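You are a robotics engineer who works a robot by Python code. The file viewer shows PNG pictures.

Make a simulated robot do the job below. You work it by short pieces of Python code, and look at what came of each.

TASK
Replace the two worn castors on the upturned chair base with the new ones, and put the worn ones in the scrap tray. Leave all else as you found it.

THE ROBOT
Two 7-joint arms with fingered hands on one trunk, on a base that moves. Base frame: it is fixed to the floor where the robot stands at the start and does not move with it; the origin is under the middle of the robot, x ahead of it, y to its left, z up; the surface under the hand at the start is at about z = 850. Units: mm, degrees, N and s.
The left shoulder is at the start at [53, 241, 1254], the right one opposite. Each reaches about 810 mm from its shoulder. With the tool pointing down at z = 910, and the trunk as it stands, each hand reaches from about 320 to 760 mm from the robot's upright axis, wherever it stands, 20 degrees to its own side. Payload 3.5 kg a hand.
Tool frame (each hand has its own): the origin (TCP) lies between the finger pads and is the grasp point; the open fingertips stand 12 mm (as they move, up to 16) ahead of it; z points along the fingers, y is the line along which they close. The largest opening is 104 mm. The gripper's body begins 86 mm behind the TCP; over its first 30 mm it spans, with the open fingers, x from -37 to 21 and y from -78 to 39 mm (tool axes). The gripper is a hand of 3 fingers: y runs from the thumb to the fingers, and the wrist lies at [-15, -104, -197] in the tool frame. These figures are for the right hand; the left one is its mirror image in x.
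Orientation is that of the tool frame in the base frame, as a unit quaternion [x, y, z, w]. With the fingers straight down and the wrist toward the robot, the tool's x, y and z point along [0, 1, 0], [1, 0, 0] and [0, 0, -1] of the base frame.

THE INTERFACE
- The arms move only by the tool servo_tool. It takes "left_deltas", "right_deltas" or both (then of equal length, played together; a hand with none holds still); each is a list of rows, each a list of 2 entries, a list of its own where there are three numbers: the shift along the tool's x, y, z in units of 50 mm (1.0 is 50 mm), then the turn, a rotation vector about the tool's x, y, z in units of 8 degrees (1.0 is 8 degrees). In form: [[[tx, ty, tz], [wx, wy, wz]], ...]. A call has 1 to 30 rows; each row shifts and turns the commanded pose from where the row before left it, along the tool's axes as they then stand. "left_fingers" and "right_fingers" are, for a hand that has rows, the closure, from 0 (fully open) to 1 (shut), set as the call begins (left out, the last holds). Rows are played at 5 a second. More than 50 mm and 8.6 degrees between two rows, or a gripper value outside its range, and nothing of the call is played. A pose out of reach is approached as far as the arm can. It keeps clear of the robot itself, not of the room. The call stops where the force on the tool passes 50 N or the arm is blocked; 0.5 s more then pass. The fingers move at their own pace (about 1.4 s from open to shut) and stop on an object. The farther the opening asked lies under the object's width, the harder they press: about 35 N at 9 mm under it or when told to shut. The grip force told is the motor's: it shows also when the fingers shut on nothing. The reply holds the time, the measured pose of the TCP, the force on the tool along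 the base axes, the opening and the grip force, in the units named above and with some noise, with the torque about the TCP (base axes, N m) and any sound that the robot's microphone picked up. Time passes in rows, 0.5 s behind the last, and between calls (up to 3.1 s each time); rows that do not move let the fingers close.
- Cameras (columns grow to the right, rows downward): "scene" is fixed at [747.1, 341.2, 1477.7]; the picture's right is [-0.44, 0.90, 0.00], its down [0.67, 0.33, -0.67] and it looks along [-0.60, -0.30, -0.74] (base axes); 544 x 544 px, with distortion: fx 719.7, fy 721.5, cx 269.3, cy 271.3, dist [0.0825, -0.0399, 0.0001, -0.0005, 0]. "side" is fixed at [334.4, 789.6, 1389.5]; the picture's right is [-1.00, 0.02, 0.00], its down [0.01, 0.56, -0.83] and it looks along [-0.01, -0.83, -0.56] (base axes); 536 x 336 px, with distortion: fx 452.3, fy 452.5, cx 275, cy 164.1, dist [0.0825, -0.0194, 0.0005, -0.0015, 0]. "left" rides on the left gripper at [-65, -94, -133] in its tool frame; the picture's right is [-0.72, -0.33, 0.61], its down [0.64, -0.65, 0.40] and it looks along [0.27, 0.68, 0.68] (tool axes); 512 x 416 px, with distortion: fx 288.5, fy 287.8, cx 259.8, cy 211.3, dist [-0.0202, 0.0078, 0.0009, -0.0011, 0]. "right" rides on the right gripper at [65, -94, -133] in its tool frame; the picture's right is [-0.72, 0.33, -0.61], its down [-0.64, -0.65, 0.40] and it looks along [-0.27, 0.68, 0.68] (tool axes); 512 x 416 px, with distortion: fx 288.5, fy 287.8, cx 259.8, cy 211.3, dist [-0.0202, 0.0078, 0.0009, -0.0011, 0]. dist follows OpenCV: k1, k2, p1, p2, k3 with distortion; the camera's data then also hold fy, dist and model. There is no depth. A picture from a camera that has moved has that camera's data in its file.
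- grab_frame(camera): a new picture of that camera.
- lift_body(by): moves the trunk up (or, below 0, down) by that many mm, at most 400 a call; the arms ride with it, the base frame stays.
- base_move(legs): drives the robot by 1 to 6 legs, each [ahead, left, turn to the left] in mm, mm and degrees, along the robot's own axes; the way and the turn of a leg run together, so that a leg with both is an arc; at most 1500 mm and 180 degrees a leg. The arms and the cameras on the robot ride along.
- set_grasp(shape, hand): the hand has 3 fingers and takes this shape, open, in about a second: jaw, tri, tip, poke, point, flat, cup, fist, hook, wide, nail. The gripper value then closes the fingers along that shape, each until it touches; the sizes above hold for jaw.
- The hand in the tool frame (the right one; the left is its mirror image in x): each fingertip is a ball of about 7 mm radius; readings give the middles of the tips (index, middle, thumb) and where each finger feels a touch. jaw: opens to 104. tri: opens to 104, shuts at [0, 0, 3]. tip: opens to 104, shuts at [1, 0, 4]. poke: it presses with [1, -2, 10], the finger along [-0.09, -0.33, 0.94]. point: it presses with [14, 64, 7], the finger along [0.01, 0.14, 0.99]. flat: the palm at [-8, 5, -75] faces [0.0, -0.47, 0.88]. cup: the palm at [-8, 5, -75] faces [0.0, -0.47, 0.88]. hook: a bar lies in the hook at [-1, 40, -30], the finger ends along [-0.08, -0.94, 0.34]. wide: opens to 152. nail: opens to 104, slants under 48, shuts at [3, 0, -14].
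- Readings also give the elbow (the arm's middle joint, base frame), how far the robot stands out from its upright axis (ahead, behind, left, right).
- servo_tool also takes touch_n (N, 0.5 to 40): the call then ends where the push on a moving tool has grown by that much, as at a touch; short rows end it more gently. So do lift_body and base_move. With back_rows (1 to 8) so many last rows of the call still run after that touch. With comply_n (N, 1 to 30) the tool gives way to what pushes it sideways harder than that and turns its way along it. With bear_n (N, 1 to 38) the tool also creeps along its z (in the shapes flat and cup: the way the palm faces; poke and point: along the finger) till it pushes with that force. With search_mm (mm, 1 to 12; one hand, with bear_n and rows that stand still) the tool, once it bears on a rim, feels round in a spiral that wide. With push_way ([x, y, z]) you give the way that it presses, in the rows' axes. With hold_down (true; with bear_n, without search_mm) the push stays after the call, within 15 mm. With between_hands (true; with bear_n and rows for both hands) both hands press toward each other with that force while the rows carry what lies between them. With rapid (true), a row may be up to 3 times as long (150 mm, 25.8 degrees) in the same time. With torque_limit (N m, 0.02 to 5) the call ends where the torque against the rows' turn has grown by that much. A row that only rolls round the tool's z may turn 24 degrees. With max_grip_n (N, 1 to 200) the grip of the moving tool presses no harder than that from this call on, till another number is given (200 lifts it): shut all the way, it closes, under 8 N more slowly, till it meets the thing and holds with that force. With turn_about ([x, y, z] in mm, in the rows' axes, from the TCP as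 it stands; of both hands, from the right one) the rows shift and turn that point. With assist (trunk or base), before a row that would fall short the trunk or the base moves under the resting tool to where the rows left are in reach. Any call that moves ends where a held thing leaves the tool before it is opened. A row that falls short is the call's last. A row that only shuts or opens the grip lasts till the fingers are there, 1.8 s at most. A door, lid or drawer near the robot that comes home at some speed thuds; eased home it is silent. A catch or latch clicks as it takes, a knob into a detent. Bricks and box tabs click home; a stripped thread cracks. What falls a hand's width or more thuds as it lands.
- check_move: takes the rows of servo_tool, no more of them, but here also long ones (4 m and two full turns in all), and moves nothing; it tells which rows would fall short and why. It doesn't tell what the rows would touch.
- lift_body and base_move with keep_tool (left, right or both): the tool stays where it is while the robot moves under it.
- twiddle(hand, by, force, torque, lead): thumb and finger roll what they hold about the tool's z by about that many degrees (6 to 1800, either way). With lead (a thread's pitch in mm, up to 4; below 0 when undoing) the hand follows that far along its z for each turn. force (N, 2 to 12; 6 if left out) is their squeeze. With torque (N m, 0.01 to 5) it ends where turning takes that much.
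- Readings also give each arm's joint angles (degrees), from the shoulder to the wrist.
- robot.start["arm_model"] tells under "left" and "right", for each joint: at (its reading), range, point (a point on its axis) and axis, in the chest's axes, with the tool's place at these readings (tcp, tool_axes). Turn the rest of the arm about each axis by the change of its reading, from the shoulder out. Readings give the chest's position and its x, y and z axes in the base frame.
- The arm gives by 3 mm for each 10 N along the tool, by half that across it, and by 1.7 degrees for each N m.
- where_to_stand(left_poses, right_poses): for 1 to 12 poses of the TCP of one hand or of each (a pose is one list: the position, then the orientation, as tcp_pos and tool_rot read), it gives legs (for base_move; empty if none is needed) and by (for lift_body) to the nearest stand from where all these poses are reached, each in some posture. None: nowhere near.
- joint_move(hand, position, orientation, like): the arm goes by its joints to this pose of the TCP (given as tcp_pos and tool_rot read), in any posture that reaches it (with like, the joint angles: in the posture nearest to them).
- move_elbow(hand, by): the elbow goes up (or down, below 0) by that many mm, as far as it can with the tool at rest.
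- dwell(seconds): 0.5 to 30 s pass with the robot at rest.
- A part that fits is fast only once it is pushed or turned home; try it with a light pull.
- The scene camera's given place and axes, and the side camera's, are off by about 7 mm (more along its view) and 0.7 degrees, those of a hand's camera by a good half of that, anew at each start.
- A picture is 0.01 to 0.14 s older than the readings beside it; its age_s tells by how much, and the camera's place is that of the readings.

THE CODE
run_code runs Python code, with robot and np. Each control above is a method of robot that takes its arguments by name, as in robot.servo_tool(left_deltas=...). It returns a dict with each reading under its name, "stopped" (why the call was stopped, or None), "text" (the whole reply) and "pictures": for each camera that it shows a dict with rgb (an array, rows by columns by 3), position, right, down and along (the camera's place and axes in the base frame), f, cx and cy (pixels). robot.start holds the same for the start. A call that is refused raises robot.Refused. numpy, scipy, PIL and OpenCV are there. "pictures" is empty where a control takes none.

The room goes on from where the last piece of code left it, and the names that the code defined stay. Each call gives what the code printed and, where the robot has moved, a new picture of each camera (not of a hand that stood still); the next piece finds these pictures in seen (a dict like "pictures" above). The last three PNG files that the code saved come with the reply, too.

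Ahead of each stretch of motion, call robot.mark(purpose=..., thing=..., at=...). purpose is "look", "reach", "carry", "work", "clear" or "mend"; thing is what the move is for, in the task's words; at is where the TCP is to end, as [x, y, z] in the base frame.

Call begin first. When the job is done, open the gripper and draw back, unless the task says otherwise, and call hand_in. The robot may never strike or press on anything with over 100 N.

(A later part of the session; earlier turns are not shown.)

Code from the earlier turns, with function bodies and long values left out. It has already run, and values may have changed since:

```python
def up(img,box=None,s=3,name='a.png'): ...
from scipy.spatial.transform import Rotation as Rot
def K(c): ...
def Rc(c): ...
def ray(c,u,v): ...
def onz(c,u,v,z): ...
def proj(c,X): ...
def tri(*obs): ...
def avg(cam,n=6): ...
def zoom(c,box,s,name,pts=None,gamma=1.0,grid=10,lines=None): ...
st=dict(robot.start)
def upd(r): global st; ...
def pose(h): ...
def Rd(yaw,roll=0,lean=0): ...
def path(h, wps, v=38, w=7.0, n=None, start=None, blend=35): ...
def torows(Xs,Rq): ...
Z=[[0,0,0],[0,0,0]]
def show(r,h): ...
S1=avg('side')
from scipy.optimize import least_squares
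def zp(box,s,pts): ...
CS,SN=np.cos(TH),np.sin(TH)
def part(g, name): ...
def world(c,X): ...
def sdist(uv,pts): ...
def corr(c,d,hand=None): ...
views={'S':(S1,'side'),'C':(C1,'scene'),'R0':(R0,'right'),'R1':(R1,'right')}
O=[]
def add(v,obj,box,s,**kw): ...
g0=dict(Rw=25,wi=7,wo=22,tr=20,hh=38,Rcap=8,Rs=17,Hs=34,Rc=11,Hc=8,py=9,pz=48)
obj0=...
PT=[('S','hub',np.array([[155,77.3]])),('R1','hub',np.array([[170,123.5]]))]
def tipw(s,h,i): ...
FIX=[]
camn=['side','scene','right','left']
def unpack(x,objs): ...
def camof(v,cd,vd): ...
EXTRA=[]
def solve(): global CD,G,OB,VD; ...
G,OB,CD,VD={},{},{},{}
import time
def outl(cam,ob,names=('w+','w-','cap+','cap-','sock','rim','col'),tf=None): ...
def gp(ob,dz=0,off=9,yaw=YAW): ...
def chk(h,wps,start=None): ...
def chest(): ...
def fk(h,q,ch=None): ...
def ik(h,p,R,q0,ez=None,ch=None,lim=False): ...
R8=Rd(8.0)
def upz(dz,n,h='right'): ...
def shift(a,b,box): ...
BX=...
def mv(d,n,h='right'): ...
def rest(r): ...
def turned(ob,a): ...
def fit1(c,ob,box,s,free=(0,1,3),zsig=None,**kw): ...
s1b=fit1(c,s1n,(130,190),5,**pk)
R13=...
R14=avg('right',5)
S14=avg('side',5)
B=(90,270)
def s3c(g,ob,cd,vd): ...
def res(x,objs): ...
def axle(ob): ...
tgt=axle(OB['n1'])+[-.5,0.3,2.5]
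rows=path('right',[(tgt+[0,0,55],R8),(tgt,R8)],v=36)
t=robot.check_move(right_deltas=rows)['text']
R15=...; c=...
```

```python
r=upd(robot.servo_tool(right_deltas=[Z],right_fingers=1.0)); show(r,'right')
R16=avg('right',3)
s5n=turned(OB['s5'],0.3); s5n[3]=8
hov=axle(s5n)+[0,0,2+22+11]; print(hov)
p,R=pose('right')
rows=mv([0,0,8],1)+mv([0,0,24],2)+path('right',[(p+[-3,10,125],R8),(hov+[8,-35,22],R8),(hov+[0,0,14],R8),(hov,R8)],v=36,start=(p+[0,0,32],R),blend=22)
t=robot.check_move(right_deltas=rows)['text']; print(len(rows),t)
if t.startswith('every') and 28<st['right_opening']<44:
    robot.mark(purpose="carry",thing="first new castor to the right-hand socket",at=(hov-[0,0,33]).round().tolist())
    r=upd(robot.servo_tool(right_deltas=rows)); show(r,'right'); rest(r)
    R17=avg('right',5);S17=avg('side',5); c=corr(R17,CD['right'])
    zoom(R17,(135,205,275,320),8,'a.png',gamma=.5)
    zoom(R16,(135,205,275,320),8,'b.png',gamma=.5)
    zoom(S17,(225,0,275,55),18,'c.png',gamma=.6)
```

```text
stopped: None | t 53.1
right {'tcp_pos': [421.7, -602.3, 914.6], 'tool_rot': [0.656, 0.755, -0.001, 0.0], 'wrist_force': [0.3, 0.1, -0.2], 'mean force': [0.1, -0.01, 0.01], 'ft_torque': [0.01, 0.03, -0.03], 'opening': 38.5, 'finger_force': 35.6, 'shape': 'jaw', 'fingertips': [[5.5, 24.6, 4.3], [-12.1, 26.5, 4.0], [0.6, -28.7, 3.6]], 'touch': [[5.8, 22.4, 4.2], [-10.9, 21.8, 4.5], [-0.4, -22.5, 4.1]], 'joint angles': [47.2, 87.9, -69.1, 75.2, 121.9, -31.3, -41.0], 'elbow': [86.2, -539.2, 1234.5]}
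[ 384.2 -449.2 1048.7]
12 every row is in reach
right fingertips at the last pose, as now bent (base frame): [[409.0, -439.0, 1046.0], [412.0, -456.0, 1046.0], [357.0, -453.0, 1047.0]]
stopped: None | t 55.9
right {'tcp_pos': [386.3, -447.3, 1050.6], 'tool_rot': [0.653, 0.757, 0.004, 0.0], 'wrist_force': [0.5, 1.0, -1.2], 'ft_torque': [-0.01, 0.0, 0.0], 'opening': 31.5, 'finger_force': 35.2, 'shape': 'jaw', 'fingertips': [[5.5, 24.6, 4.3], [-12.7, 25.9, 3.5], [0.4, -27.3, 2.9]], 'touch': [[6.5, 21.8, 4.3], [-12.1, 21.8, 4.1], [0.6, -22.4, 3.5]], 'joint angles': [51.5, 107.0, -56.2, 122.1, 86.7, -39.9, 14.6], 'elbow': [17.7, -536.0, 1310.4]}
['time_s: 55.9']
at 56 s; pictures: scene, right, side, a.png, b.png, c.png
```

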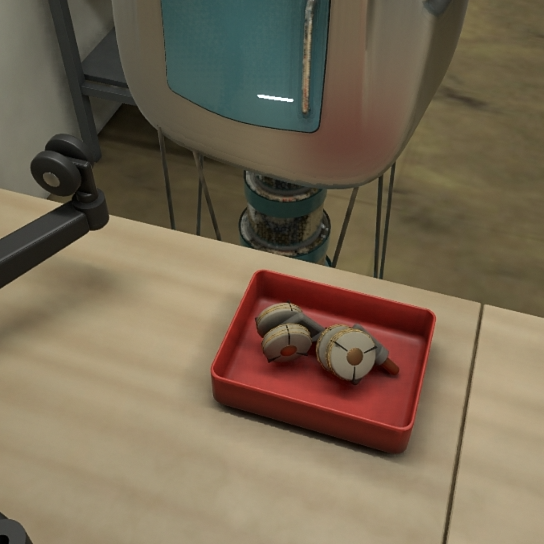

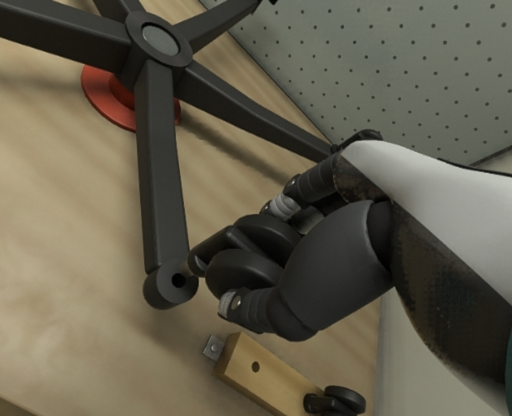

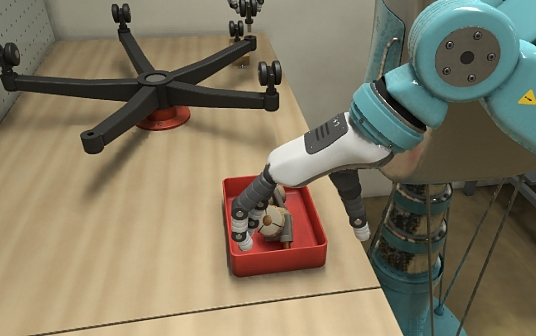

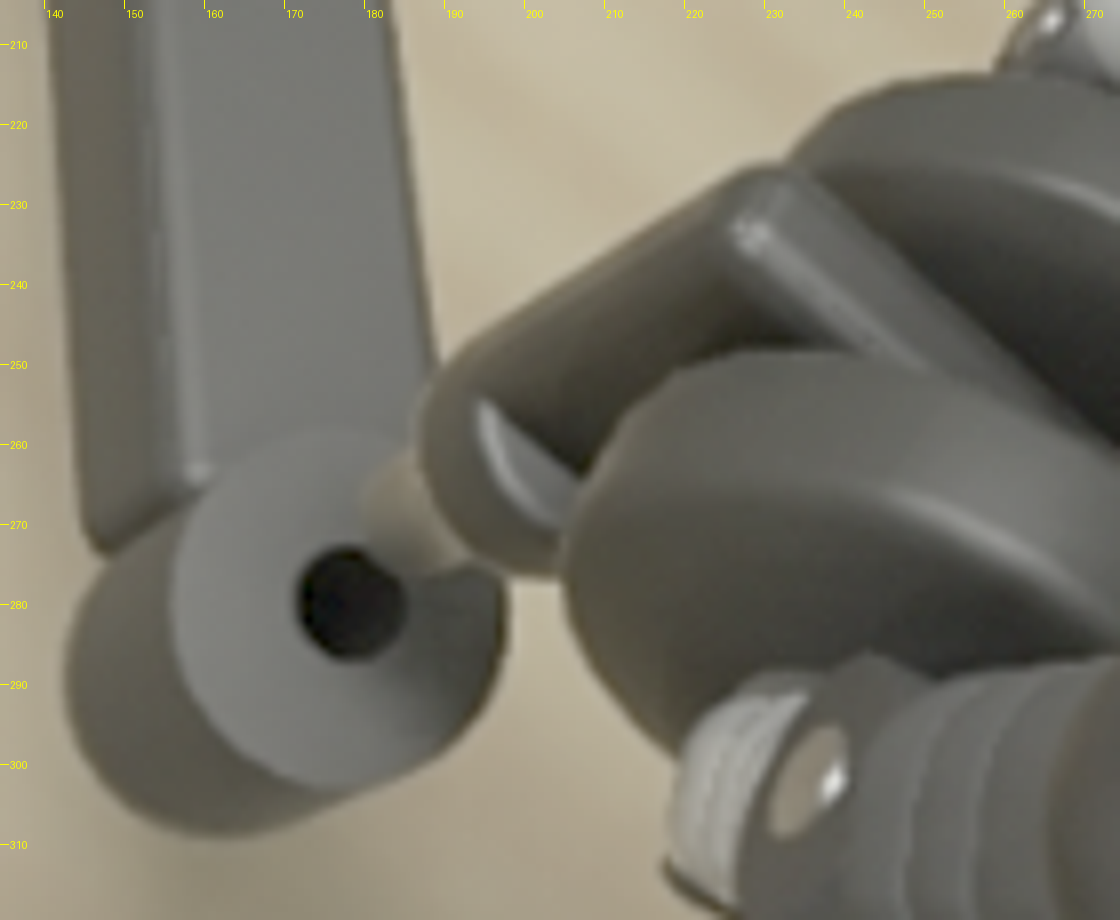

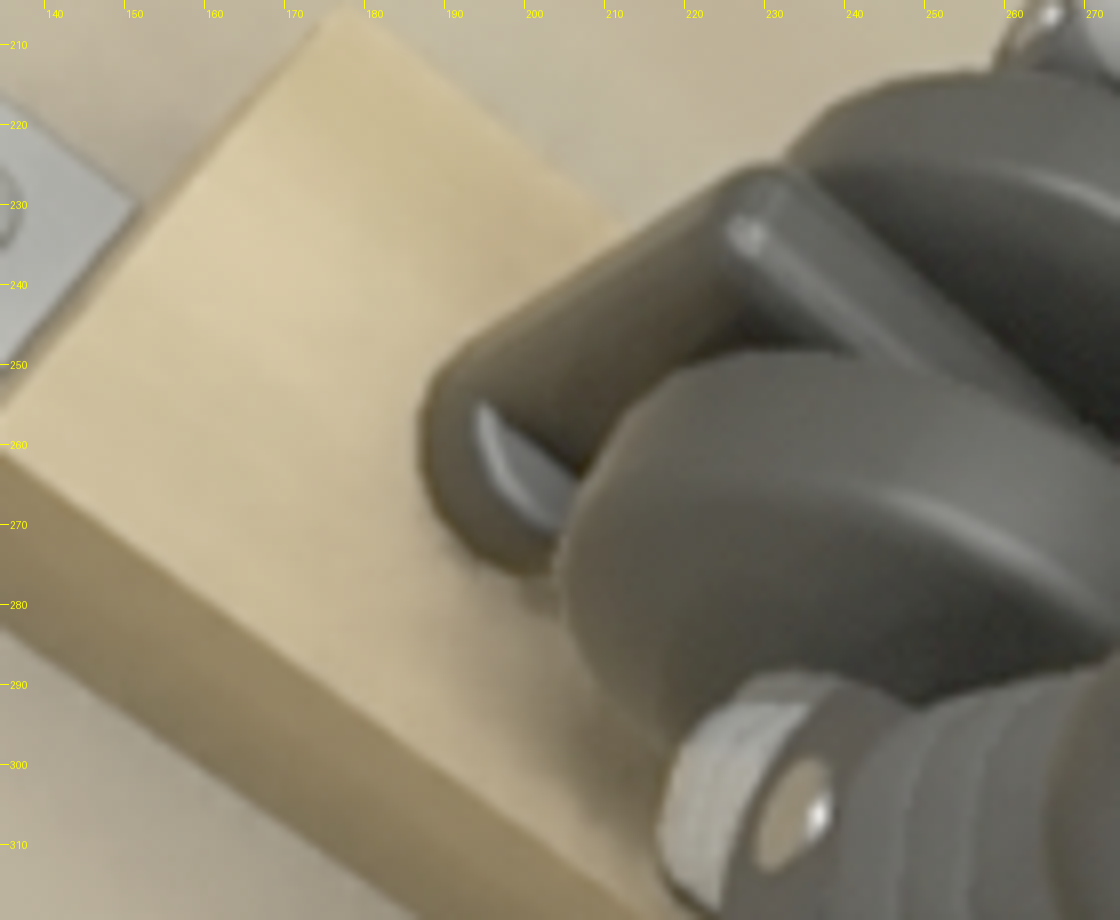

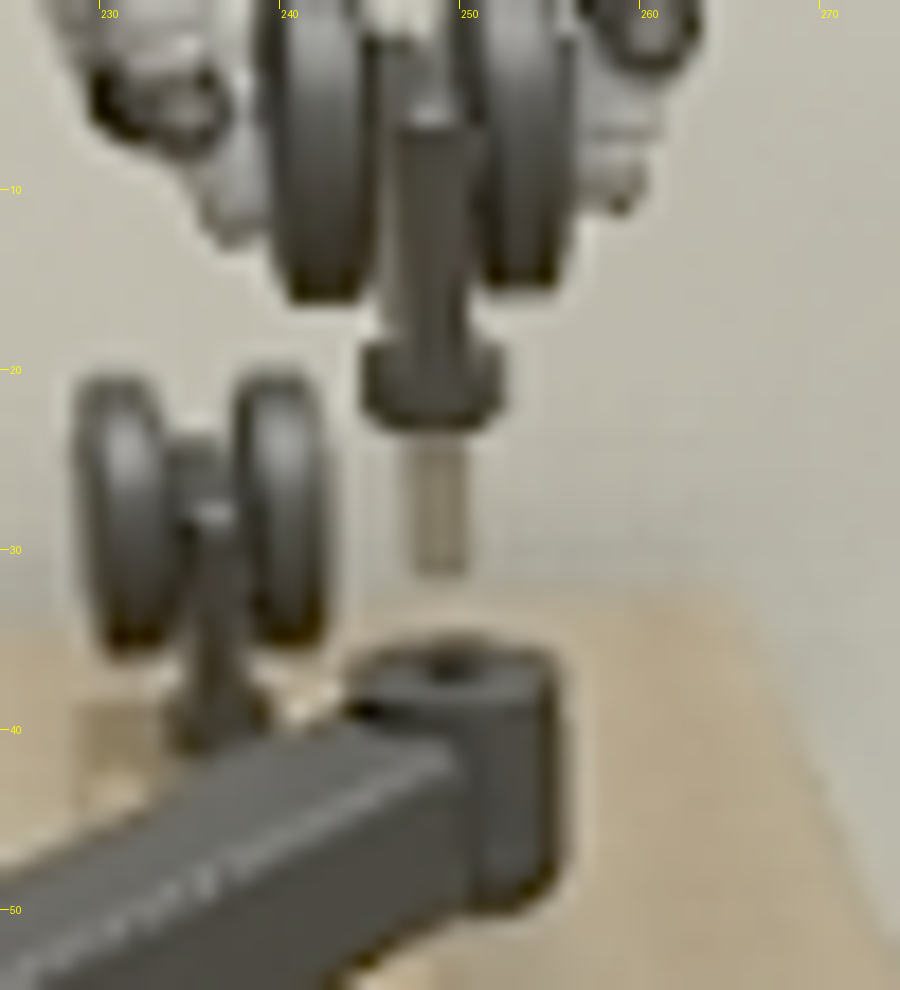

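```python
_part=part
SL=22.5
def part(g,name):
    if name=='stem': return np.vstack([np.c_[rad*CS,rad*SN,np.full(48,z)] for z,rad in((0,5.4),(-SL+1.5,5.4),(-SL,4.2))])
    if name=='hole': return np.c_[5.7*CS,5.7*SN,np.zeros(48)]
    return _part(g,name)
def inhand(x,p,R):
    # x: axle centre in tool (3), rotation about tool x,y,z (deg)
    M=np.array([[0,1,0],[1,0,0],[0,0,-1.]]); Q=Rot.from_rotvec(np.radians(x[3:6]))
    return lambda X: p+R.apply(x[:3]+Q.apply((X-[0,-G['tr'],G['hh']])@M.T))
def fit_hand(c,p,R,box,s,extra=None,**kw):
    it=[(k.replace('P','+').replace('M','-'),zp(box,s,q)) for k,q in kw.items()]
    x0=np.array([0,0,2.5,0,0,0.])
    def f(x):
        tf=inhand(x,p,R); r=[sdist(proj(c,tf(part(G,k))),q)/.5 for k,q in it]+[(x-x0)/[2,.7,2,1,4,1]]
        if extra: r.append(extra(tf))
        return np.concatenate(r)
    s_=least_squares(f,x0,loss='soft_l1'); tf=inhand(s_.x,p,R)
    print('in hand',s_.x,'rms',round(float(np.sqrt(np.mean(s_.fun**2))),2),'seat',tf(np.zeros((1,3)))[0],'tip',tf(np.array([[0,0,-SL]]))[0]); return s_.x,tf
p,R=pose('right'); c=corr(R17,CD['right'])
B=(135,205)
so=fit1(c,s5n,B,8,free=(0,1),rim=[(172,600),(190,515),(260,445),(340,427),(200,700),(260,765),(340,793),(440,745),(500,660),(508,600)],sock=[(64,680),(85,590),(85,765),(150,825),(225,839),(320,810)],hole=[(295,603),(350,546),(408,605),(352,662)])
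x17,tf=fit_hand(c,p,R,B,8,wP=[(785,162),(840,105),(910,79),(990,72)],wM=[(560,570),(590,470),(640,395),(690,363),(780,347),(860,355),(580,645),(630,712),(670,755)],col=[(417,445),(428,390),(435,510),(480,557),(540,579)],stem=[(360,505),(375,470),(410,452),(380,550),(420,573),(465,568)])
print('offset tip->hole',so[:3]-tf(np.array([[0,0,-SL]]))[0])
zoom(R17,(135,205,275,320),8,'a.png',gamma=.5,lines=outl(c,so,('sock','rim','hole'))+outl(c,None,('w+','w-','col','stem'),tf))
cS=camof('S',CD,VD)
zoom(S17,(225,0,275,55),18,'c.png',gamma=.6,lines=outl(cS,so,('sock','rim','hole'))+outl(cS,None,('w+','w-','col','stem'),tf))
# reference: the worn castor just after it left its socket
c13=corr(R13,CD['right']); p13=np.array([651.6,64.0,1047.5]);Rq13=Rot.from_quat([0.66,0.751,0.001,0.002])
B2=(140,170)
so13=fit1(c13,s1b,B2,4,free=(0,1),rim=[(73,420),(90,365),(155,334),(95,480),(160,512),(220,485)],sock=[(19,460),(35,405),(35,505),(75,533)],hole=[(135,418),(160,391),(160,447)])
x13,tf13=fit_hand(c13,p13,Rq13,B2,4,wP=[(355,230),(380,200),(440,180),(500,183),(570,208),(630,260)],wM=[(246,440),(265,385),(300,342),(380,326),(450,338),(540,392)],col=[(185,385),(190,355),(205,425)],stem=[(158,415),(168,390),(170,440),(195,447)])
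print('ref offset',so13[:3]-tf13(np.array([[0,0,-SL]]))[0])
```

```text
fit [ 380.9 -429.6  976.5    8. ] rms 0.53
in hand [-1.2  1.   3.7  0.   0.9  0.5] rms 1.32 seat [ 384.8 -427.6 1010.2] tip [ 384.9 -427.1  987.7]
offset tip->hole [ -4.   -2.5 -11.1]
fit [651.   84.3 975.6   6.8] rms 0.59
in hand [ 1.3 -0.6  2.1 -0.4 -2.  -0.6] rms 0.89 seat [ 648.7   83.9 1007.5] tip [649.   83.1 985. ]
ref offset [ 2.   1.3 -9.5]
at 56 s; pictures: a.png, c.png
```

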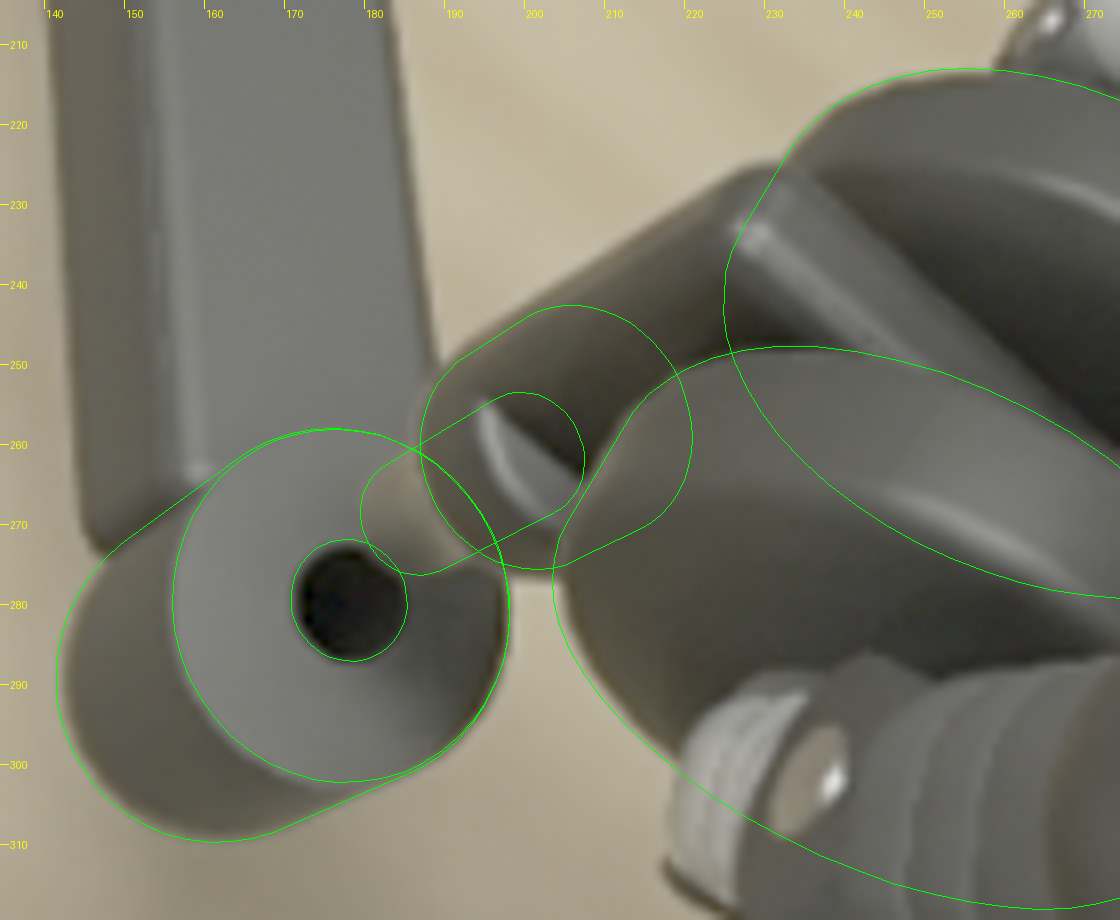

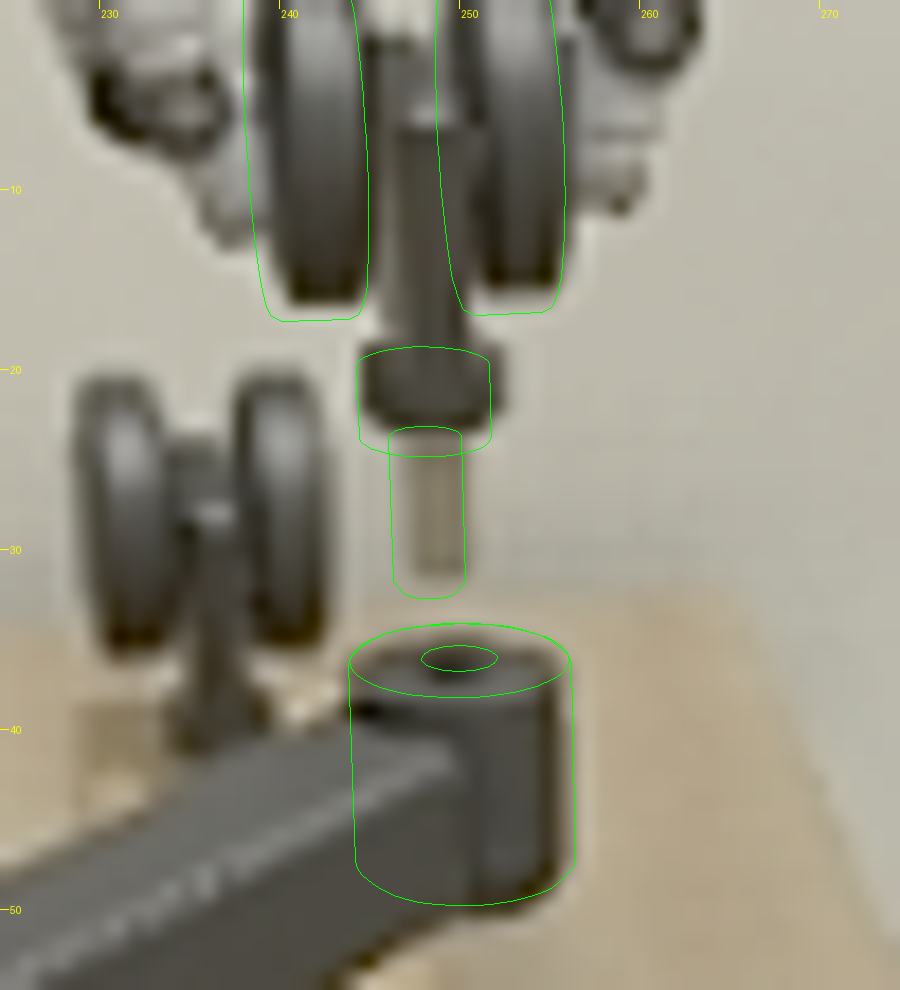

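```python
def items(box,s,**kw): return [(k.replace('P','+').replace('M','-'),zp(box,s,q)) for k,q in kw.items()]
def joint(c,cs,p,R,so0,hc,hs,sc,ss):
    x0=np.r_[0,0,2.5,0,0,0,so0[:3],0,0,SL]
    def mk(x):
        tf=inhand(x[:6],p,R); so=np.r_[x[6:9],0]; c2=dict(cs); c2['cx']=cs['cx']+x[9]; c2['cy']=cs['cy']+x[10]; return tf,so,c2
    def pp(k,x):
        X=part(G,k)
        if k=='stem': X=X.copy(); X[48:,2]-=x[11]-SL
        return X
    def f(x):
        tf,so,c2=mk(x)
        r=[sdist(proj(c,tf(pp(k,x))),q)/.8 for k,q in hc]+[sdist(proj(c,world(so,part(G,k))),q)/.6 for k,q in hs]
        r+=[sdist(proj(c2,tf(pp(k,x))),q)/.3 for k,q in sc]+[sdist(proj(c2,world(so,part(G,k))),q)/.3 for k,q in ss]
        r.append((x-x0)/[2,.7,2,1,4,1,5,5,1.5,1,1,1]); return np.concatenate(r)
    s_=least_squares(f,x0,loss='soft_l1'); x=s_.x; tf,so,c2=mk(x)
    tip=tf(np.array([[0,0,-x[11]]]))[0]; seat=tf(np.zeros((1,3)))[0]
    print(x,'rms',round(float(np.sqrt(np.mean(s_.fun**2))),2)); print('tip->hole',so[:3]-tip,'seat->hole',so[:3]-seat); return tf,so,c2,tip,seat
hc=items(B,8,wP=[(785,162),(840,105),(910,79),(990,72)],wM=[(560,570),(590,470),(640,395),(690,363),(780,347),(860,355),(580,645),(630,712),(670,755)],col=[(417,445),(428,390),(435,510),(480,557),(540,579)],stem=[(360,505),(375,470),(410,452),(380,550),(420,573),(465,568)])
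hs=items(B,8,rim=[(172,600),(190,515),(260,445),(340,427),(200,700),(260,765),(340,793),(440,745),(500,660),(508,600)],sock=[(64,680),(85,590),(85,765),(150,825),(225,839),(320,810)],hole=[(295,603),(350,546),(408,605),(352,662)])
sc=items((225,0),18,wP=[(258,100),(272,230),(325,306),(375,150)],wM=[(575,100),(570,230),(520,294)],col=[(362,380),(505,380),(435,433)],stem=[(411,500),(468,500),(440,577)])
ss=items((225,0),18,rim=[(455,637),(470,706)],sock=[(559,700),(562,820),(545,895),(490,916),(345,675)],hole=[(420,668),(487,668),(452,683),(452,655)])
tf,so,c2,tip,seat=joint(c,cS,p,R,s5n,hc,hs,sc,ss)
zoom(S17,(225,0,275,55),14,'c.png',gamma=.6,lines=outl(c2,so,('sock','rim','hole'))+outl(c2,None,('w+','w-','col','stem'),tf))
zoom(R17,(135,205,275,320),6,'a.png',gamma=.5,lines=outl(c,so,('sock','rim','hole'))+outl(c,None,('w+','w-','col','stem'),tf))
# reference
hc13=items(B2,4,wP=[(355,230),(380,200),(440,180),(500,183),(570,208),(630,260)],wM=[(246,440),(265,385),(300,342),(380,326),(450,338),(540,392)],col=[(185,385),(190,355),(205,425)],stem=[(158,415),(168,390),(170,440),(195,447)])
hs13=items(B2,4,rim=[(73,420),(90,365),(155,334),(95,480),(160,512),(220,485)],sock=[(19,460),(35,405),(35,505),(75,533)],hole=[(135,418),(160,391),(160,447)])
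sc13=items((50,60),10,wP=[(168,300),(185,400),(230,488),(215,182)],wM=[(352,260),(410,172),(460,470),(500,410)],col=[(291,550),(438,555),(370,602)],stem=[(355,630),(372,680),(422,630),(430,680),(405,710)])
ss13=items((50,60),10,rim=[(302,755),(350,714),(380,790)],sock=[(320,830),(345,905),(420,940),(500,922),(540,870)],hole=[(370,742),(440,737),(403,757),(405,721)])
_=joint(c13,cS,p13,Rq13,s1b,hc13,hs13,sc13,ss13)
```

```text
[  -0.8   -0.3    1.6    0.1    1.     0.6  382.  -429.9  973.9    0.
   -0.3   22. ] rms 0.87
tip->hole [ -1.5  -3.2 -16.4] seat->hole [ -1.5  -2.7 -38.4]
[  1.3  -0.4   2.2  -0.9  -2.1  -1.  651.3  84.3 975.    1.1  -0.3  24.2] rms 1.12
tip->hole [ 1.7  1.3 -8.3] seat->hole [  2.2   0.5 -32.5]
at 56 s; pictures: c.png, a.png
```

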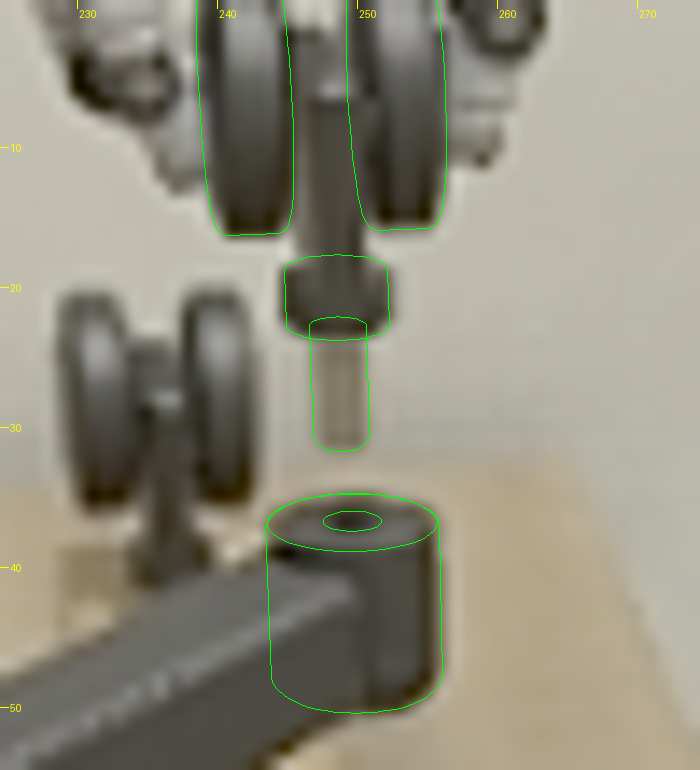

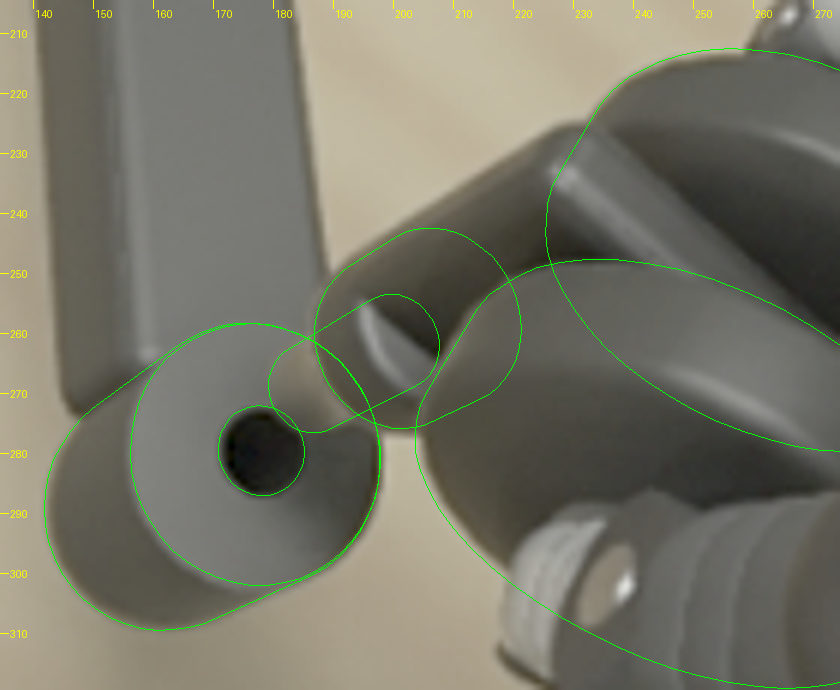

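```python
robot.mark(purpose="work",thing="first new castor into its socket",at=[384,-450,1005])
pre5=pose('right')
rows=mv([-1.5,-3.0,-9],2)+mv([0,0,-19],5)
r=upd(robot.servo_tool(right_deltas=rows,touch_n=2.5)); show(r,'right'); rest(r)
R18=avg('right',4);S18=avg('side',4)
for k,b in BX.items(): print(k,shift(S14,S18,b))
zoom(R18,(135,205,275,320),7,'a.png',gamma=.5)
zoom(S18,(225,0,275,55),14,'c.png',gamma=.6)
```

```text
stopped: None | t 57.8
right {'tcp_pos': [384.4, -451.1, 1022.0], 'tool_rot': [0.655, 0.756, 0.003, -0.002], 'wrist_force': [-0.1, -0.1, -0.6], 'ft_torque': [-0.01, 0.0, 0.0], 'opening': 31.5, 'finger_force': 35.0, 'shape': 'jaw', 'fingertips': [[5.5, 24.6, 4.3], [-12.7, 25.9, 3.5], [0.4, -27.3, 2.9]], 'touch': [[6.6, 22.4, 4.5], [-11.6, 22.4, 3.1], [0.4, -23.2, 2.7]], 'joint angles': [49.4, 106.0, -59.8, 121.5, 82.2, -35.5, 16.7], 'elbow': [20.1, -537.7, 1306.7]}
['time_s: 57.8']
s1 [-0.02, 0.01]
s2 [-0.01, 0.0]
s3 [-0.02, 0.01]
s4 [-0.0, 0.0]
hub [0.0, 0.01]
flange [-0.01, 0.01]
s5 [-0.11, 0.15]
at 58 s; pictures: scene, right, side, a.png, c.png
```

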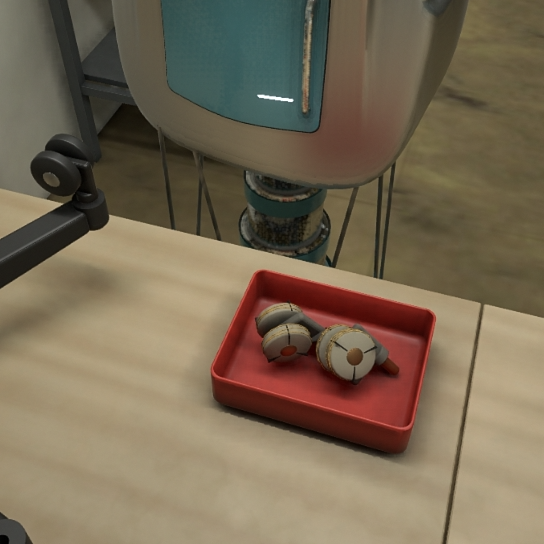

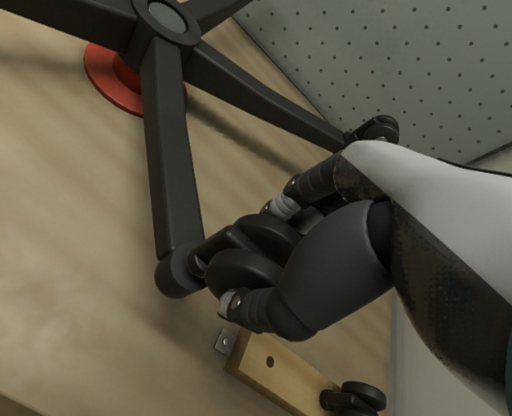

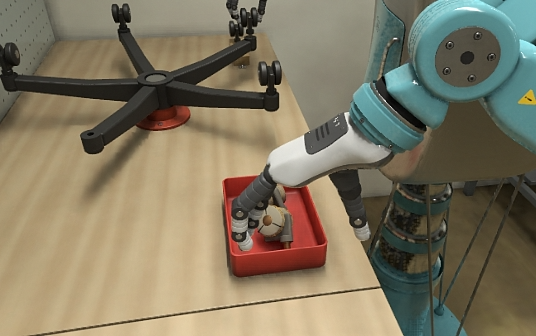

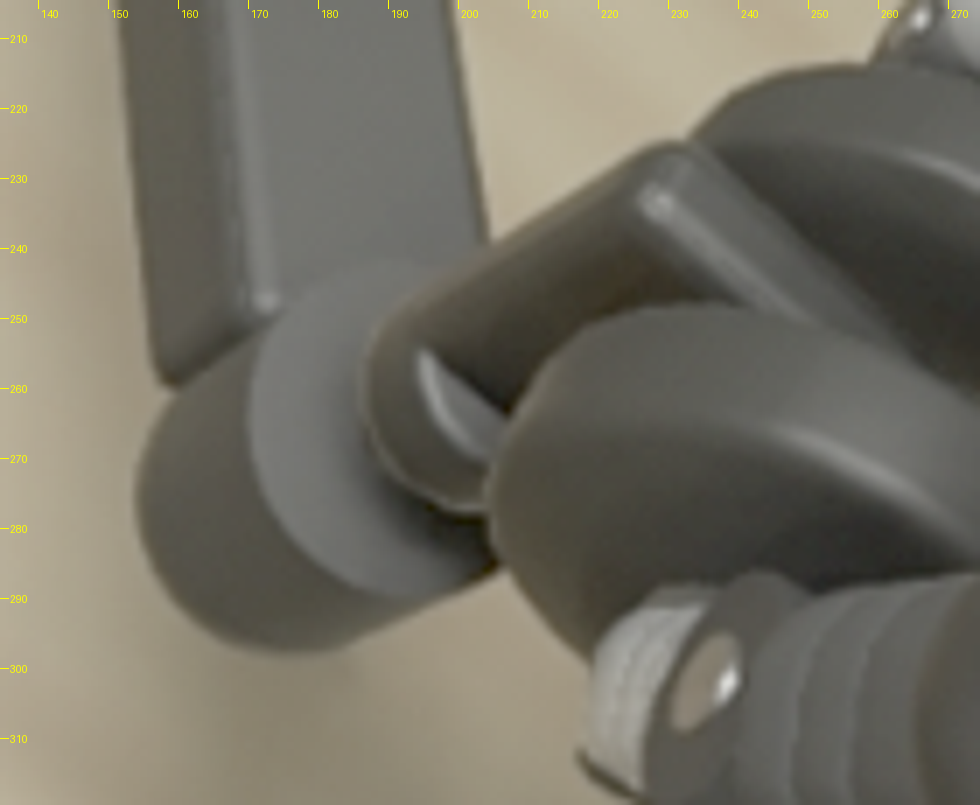

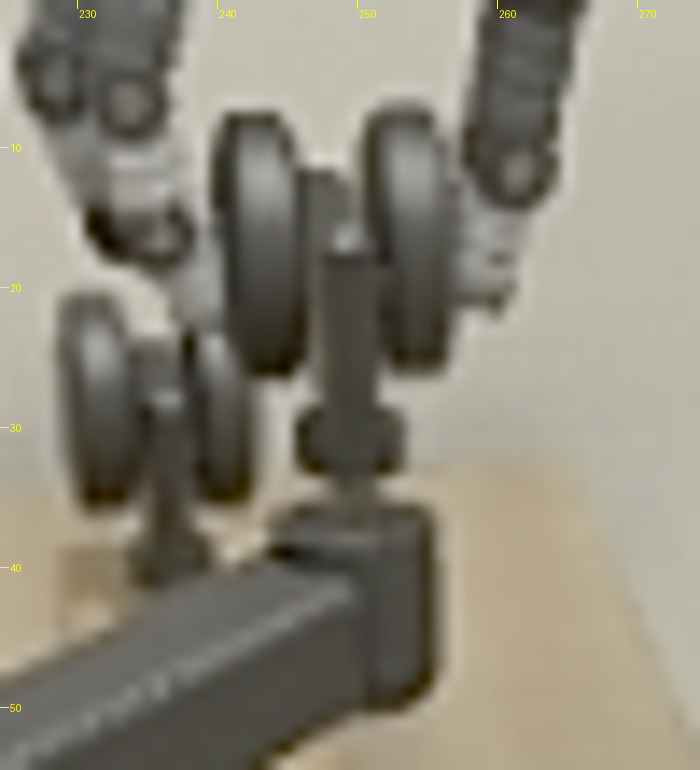

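```python
r=upd(robot.servo_tool(right_deltas=mv([-.6,-.6,-28],8),touch_n=30)); show(r,'right'); rest(r)
R19=avg('right',4);S19=avg('side',4)
for k,b in BX.items(): print(k,shift(S14,S19,b))
zoom(R19,(135,205,275,320),7,'a.png',gamma=.5)
zoom(S19,(225,0,275,55),14,'c.png',gamma=.6)
```

```text
stopped: None | t 59.7
right {'tcp_pos': [385.5, -450.2, 1007.9], 'tool_rot': [0.656, 0.754, 0.005, 0.004], 'wrist_force': [-2.5, 0.3, 28.6], 'ft_torque': [-0.05, 0.11, -0.04], 'opening': 32.9, 'finger_force': 34.6, 'shape': 'jaw', 'fingertips': [[5.7, 24.1, 4.1], [-10.5, 24.9, 3.8], [-1.6, -27.5, 2.7]], 'touch': [[6.2, 21.2, 4.1], [-9.4, 20.8, 3.3], [-1.0, -23.5, 2.6]], 'joint angles': [48.0, 105.1, -61.8, 120.8, 78.5, -32.3, 18.7], 'elbow': [26.5, -538.0, 1301.9]}
['time_s: 59.7', 'heard: snap']
s1 [-0.38, -2.48]
s2 [0.09, -0.13]
s3 [0.69, 0.58]
s4 [0.28, -1.84]
hub [0.02, -0.14]
flange [-0.02, 0.01]
s5 [0.22, 1.39]
at 60 s; pictures: scene, right, side, a.png, c.png
```

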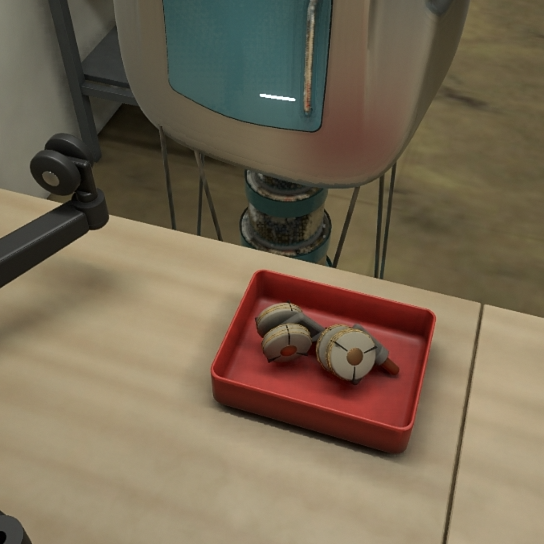

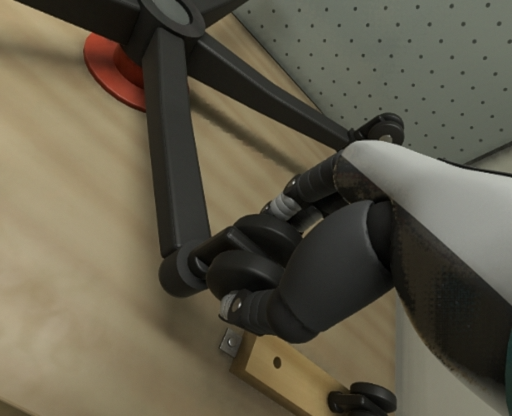

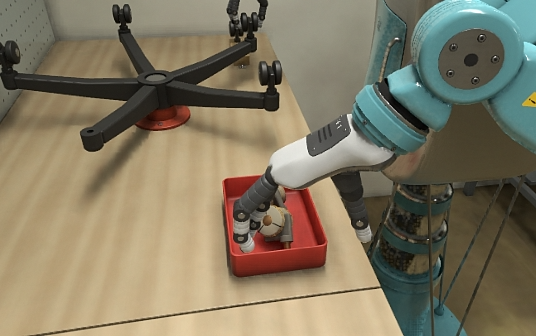

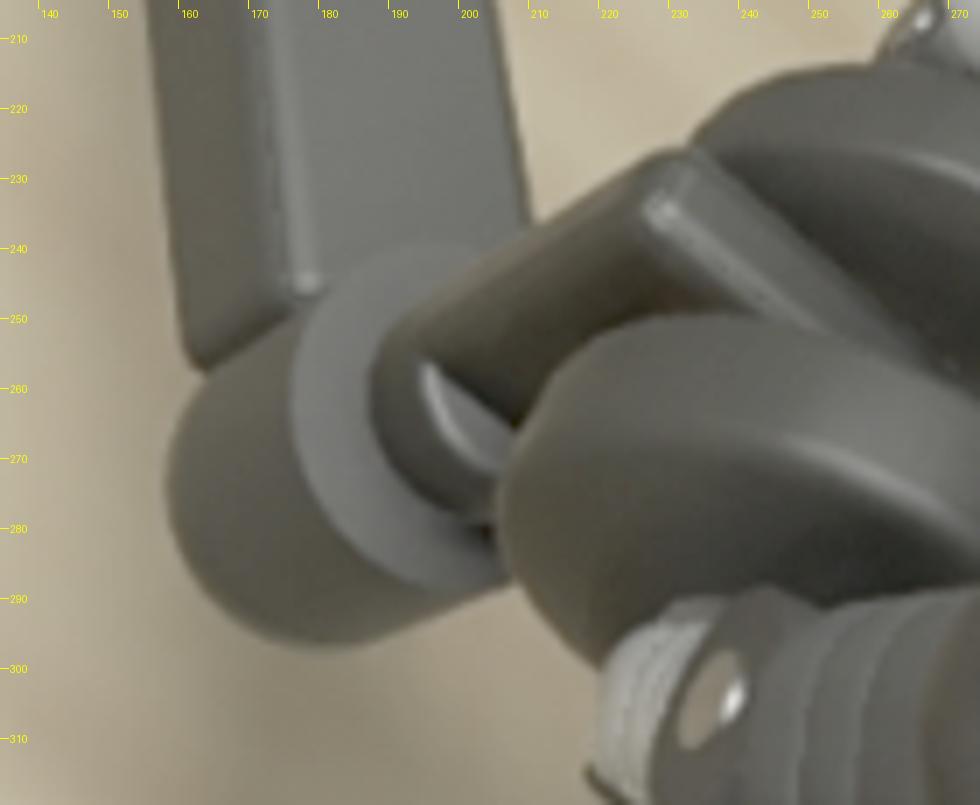

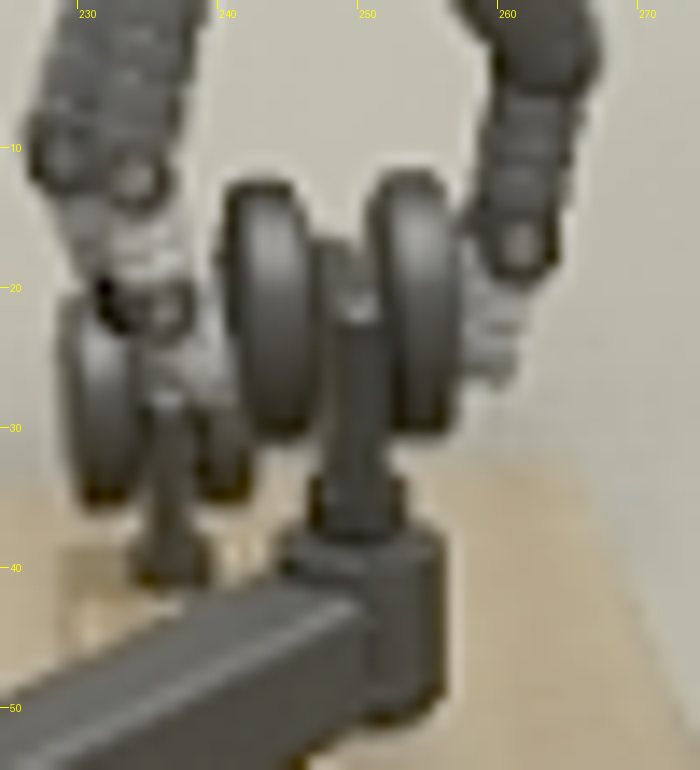

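```python
robot.mark(purpose="work",thing="first new castor, light pull to try its seat",at=[385,-450,1019])
r=upd(robot.servo_tool(right_deltas=mv([.6,.6,20],2)+mv([.4,.4,8],2))); show(r,'right'); rest(r)
R20=avg('right',3);S20=avg('side',4)
for k,b in BX.items(): print(k,shift(S14,S20,b))
zoom(R20,(135,205,275,320),5,'a.png',gamma=.5)
```

```text
stopped: None | t 60.9
right {'tcp_pos': [384.9, -450.1, 1017.4], 'tool_rot': [0.655, 0.756, 0.002, -0.003], 'wrist_force': [6.1, 4.3, -9.0], 'ft_torque': [-0.05, 0.0, 0.01], 'opening': 32.3, 'finger_force': 34.8, 'shape': 'jaw', 'fingertips': [[5.7, 24.6, 4.5], [-10.5, 25.4, 3.5], [-0.2, -27.4, 3.7]], 'touch': [[6.4, 22.6, 3.8], [-10.4, 22.1, 3.9], [-0.3, -22.9, 3.4]], 'joint angles': [48.6, 105.7, -59.6, 121.4, 81.8, -35.2, 17.1], 'elbow': [25.1, -537.4, 1305.5]}
['time_s: 60.9']
s1 [-0.02, 1.18]
s2 [-0.17, -0.85]
s3 [-0.42, -0.39]
s4 [-0.03, 1.33]
hub [-0.12, -0.04]
flange [-0.02, 0.01]
s5 [-0.28, -1.39]
at 61 s; pictures: scene, right, side, a.png
```

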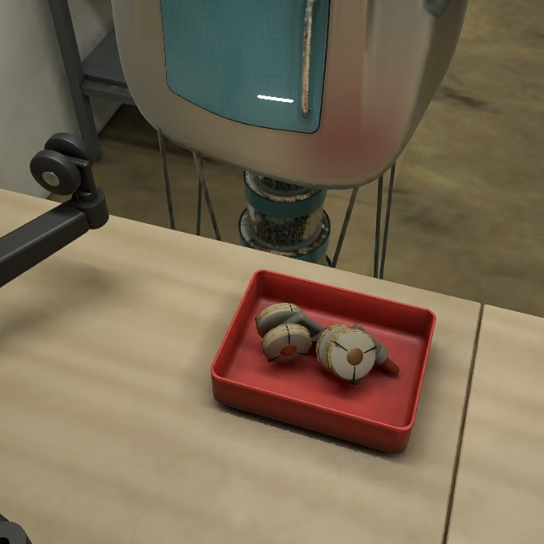

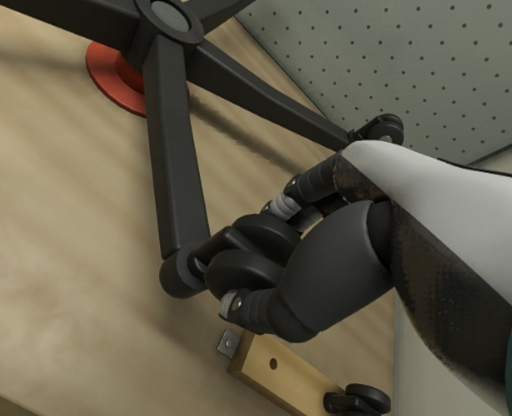

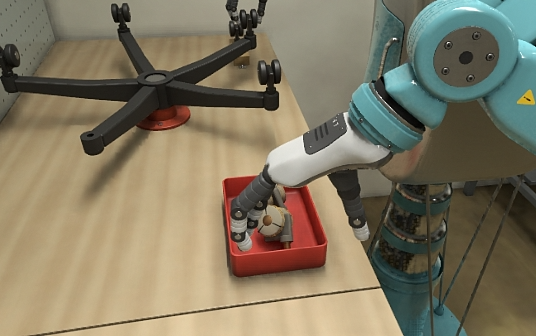

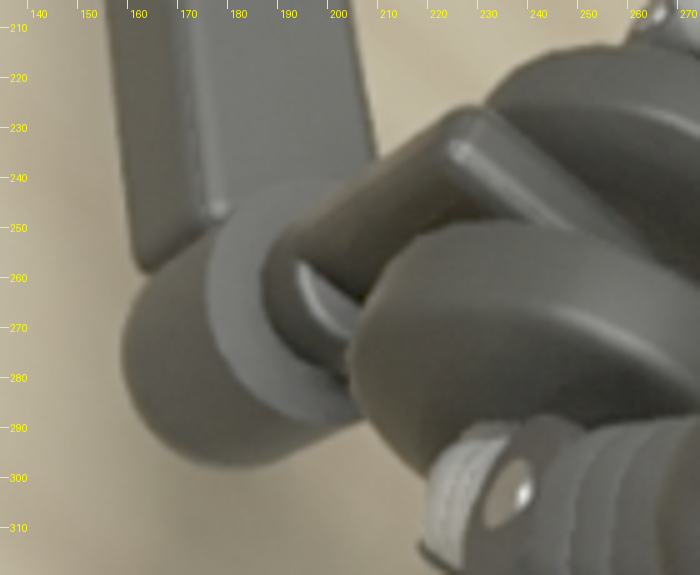

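```python
robot.mark(purpose="clear",thing="first new castor",at=[385,-452,1070])
r=upd(robot.servo_tool(right_deltas=mv([0,0,-8],1))); print(r['right_wrist_force'],r['right_tcp_pos'])
r=upd(robot.servo_tool(right_deltas=[Z],right_fingers=0.42)); show(r,'right')
tgt=axle(OB['n2'])+[-.5,0.3,2.5]; print(tgt)
p,R=pose('right')
rows=path('right',[(p+[0,-3,62],None),((425,-640,1030),None),(tgt+[0,0,60],Rd(8.2)),(tgt,Rd(8.2))],v=38,blend=25)
t=robot.check_move(right_deltas=rows)['text']; print(len(rows),t)
if t.startswith('every'):
    robot.mark(purpose="reach",thing="second new castor",at=tgt.round().tolist())
    r=upd(robot.servo_tool(right_deltas=rows)); show(r,'right'); rest(r)
    R21=avg('right',4); c=corr(R21,CD['right']); S21=avg('side',5)
    zoom(R21,(160,180,340,350),6,'a.png',gamma=.5,lines=outl(c,OB['n2'],('w+','w-','cap-','col')))
    print('vs first',shift(R15,R21,(200,220,262,290)))
    for k,b in BX.items(): print(k,shift(S14,S21,b))
```

```text
[1.7, 1.8, -1.9] [383.4, -449.7, 1014.2]
stopped: None | t 62.9
right {'tcp_pos': [382.9, -450.6, 1014.7], 'tool_rot': [0.656, 0.755, 0.001, -0.002], 'wrist_force': [0.2, -0.2, -0.2], 'mean force': [0.99, 0.95, -0.36], 'ft_torque': [0.02, -0.01, -0.03], 'opening': 60.7, 'finger_force': 0.1, 'shape': 'jaw', 'fingertips': [[6.0, 38.3, 3.9], [-11.5, 37.9, 3.6], [0.1, -38.9, 2.4]], 'joint angles': [48.3, 105.7, -60.3, 121.3, 80.9, -34.2, 17.4], 'elbow': [24.0, -539.0, 1306.9]}
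[ 435.1 -691.3  915.5]
12 every row is in reach
right fingertips at the last pose, as now bent (base frame): [[474.0, -681.0, 911.0], [476.0, -698.0, 911.0], [399.0, -698.0, 912.0]]
stopped: None | t 65.8
right {'tcp_pos': [437.3, -691.3, 915.1], 'tool_rot': [0.655, 0.756, 0.002, 0.002], 'wrist_force': [-0.7, 0.0, -0.4], 'ft_torque': [0.0, 0.0, -0.01], 'opening': 60.5, 'finger_force': 0.0, 'shape': 'jaw', 'fingertips': [[6.0, 38.3, 3.9], [-11.5, 37.9, 3.6], [-0.1, -37.4, 3.1]], 'joint angles': [54.1, 68.6, -54.8, 28.3, 121.8, -56.7, -67.3], 'elbow': [163.9, -512.0, 1183.4]}
['time_s: 65.8']
vs first [-4.01, 1.26]
s1 [0.11, -0.14]
s2 [0.09, 0.03]
s3 [0.36, -0.09]
s4 [0.36, -0.16]
hub [0.05, -0.03]
flange [0.0, -0.0]
s5 [0.35, -0.07]
at 66 s; pictures: scene, right, side, a.png
```

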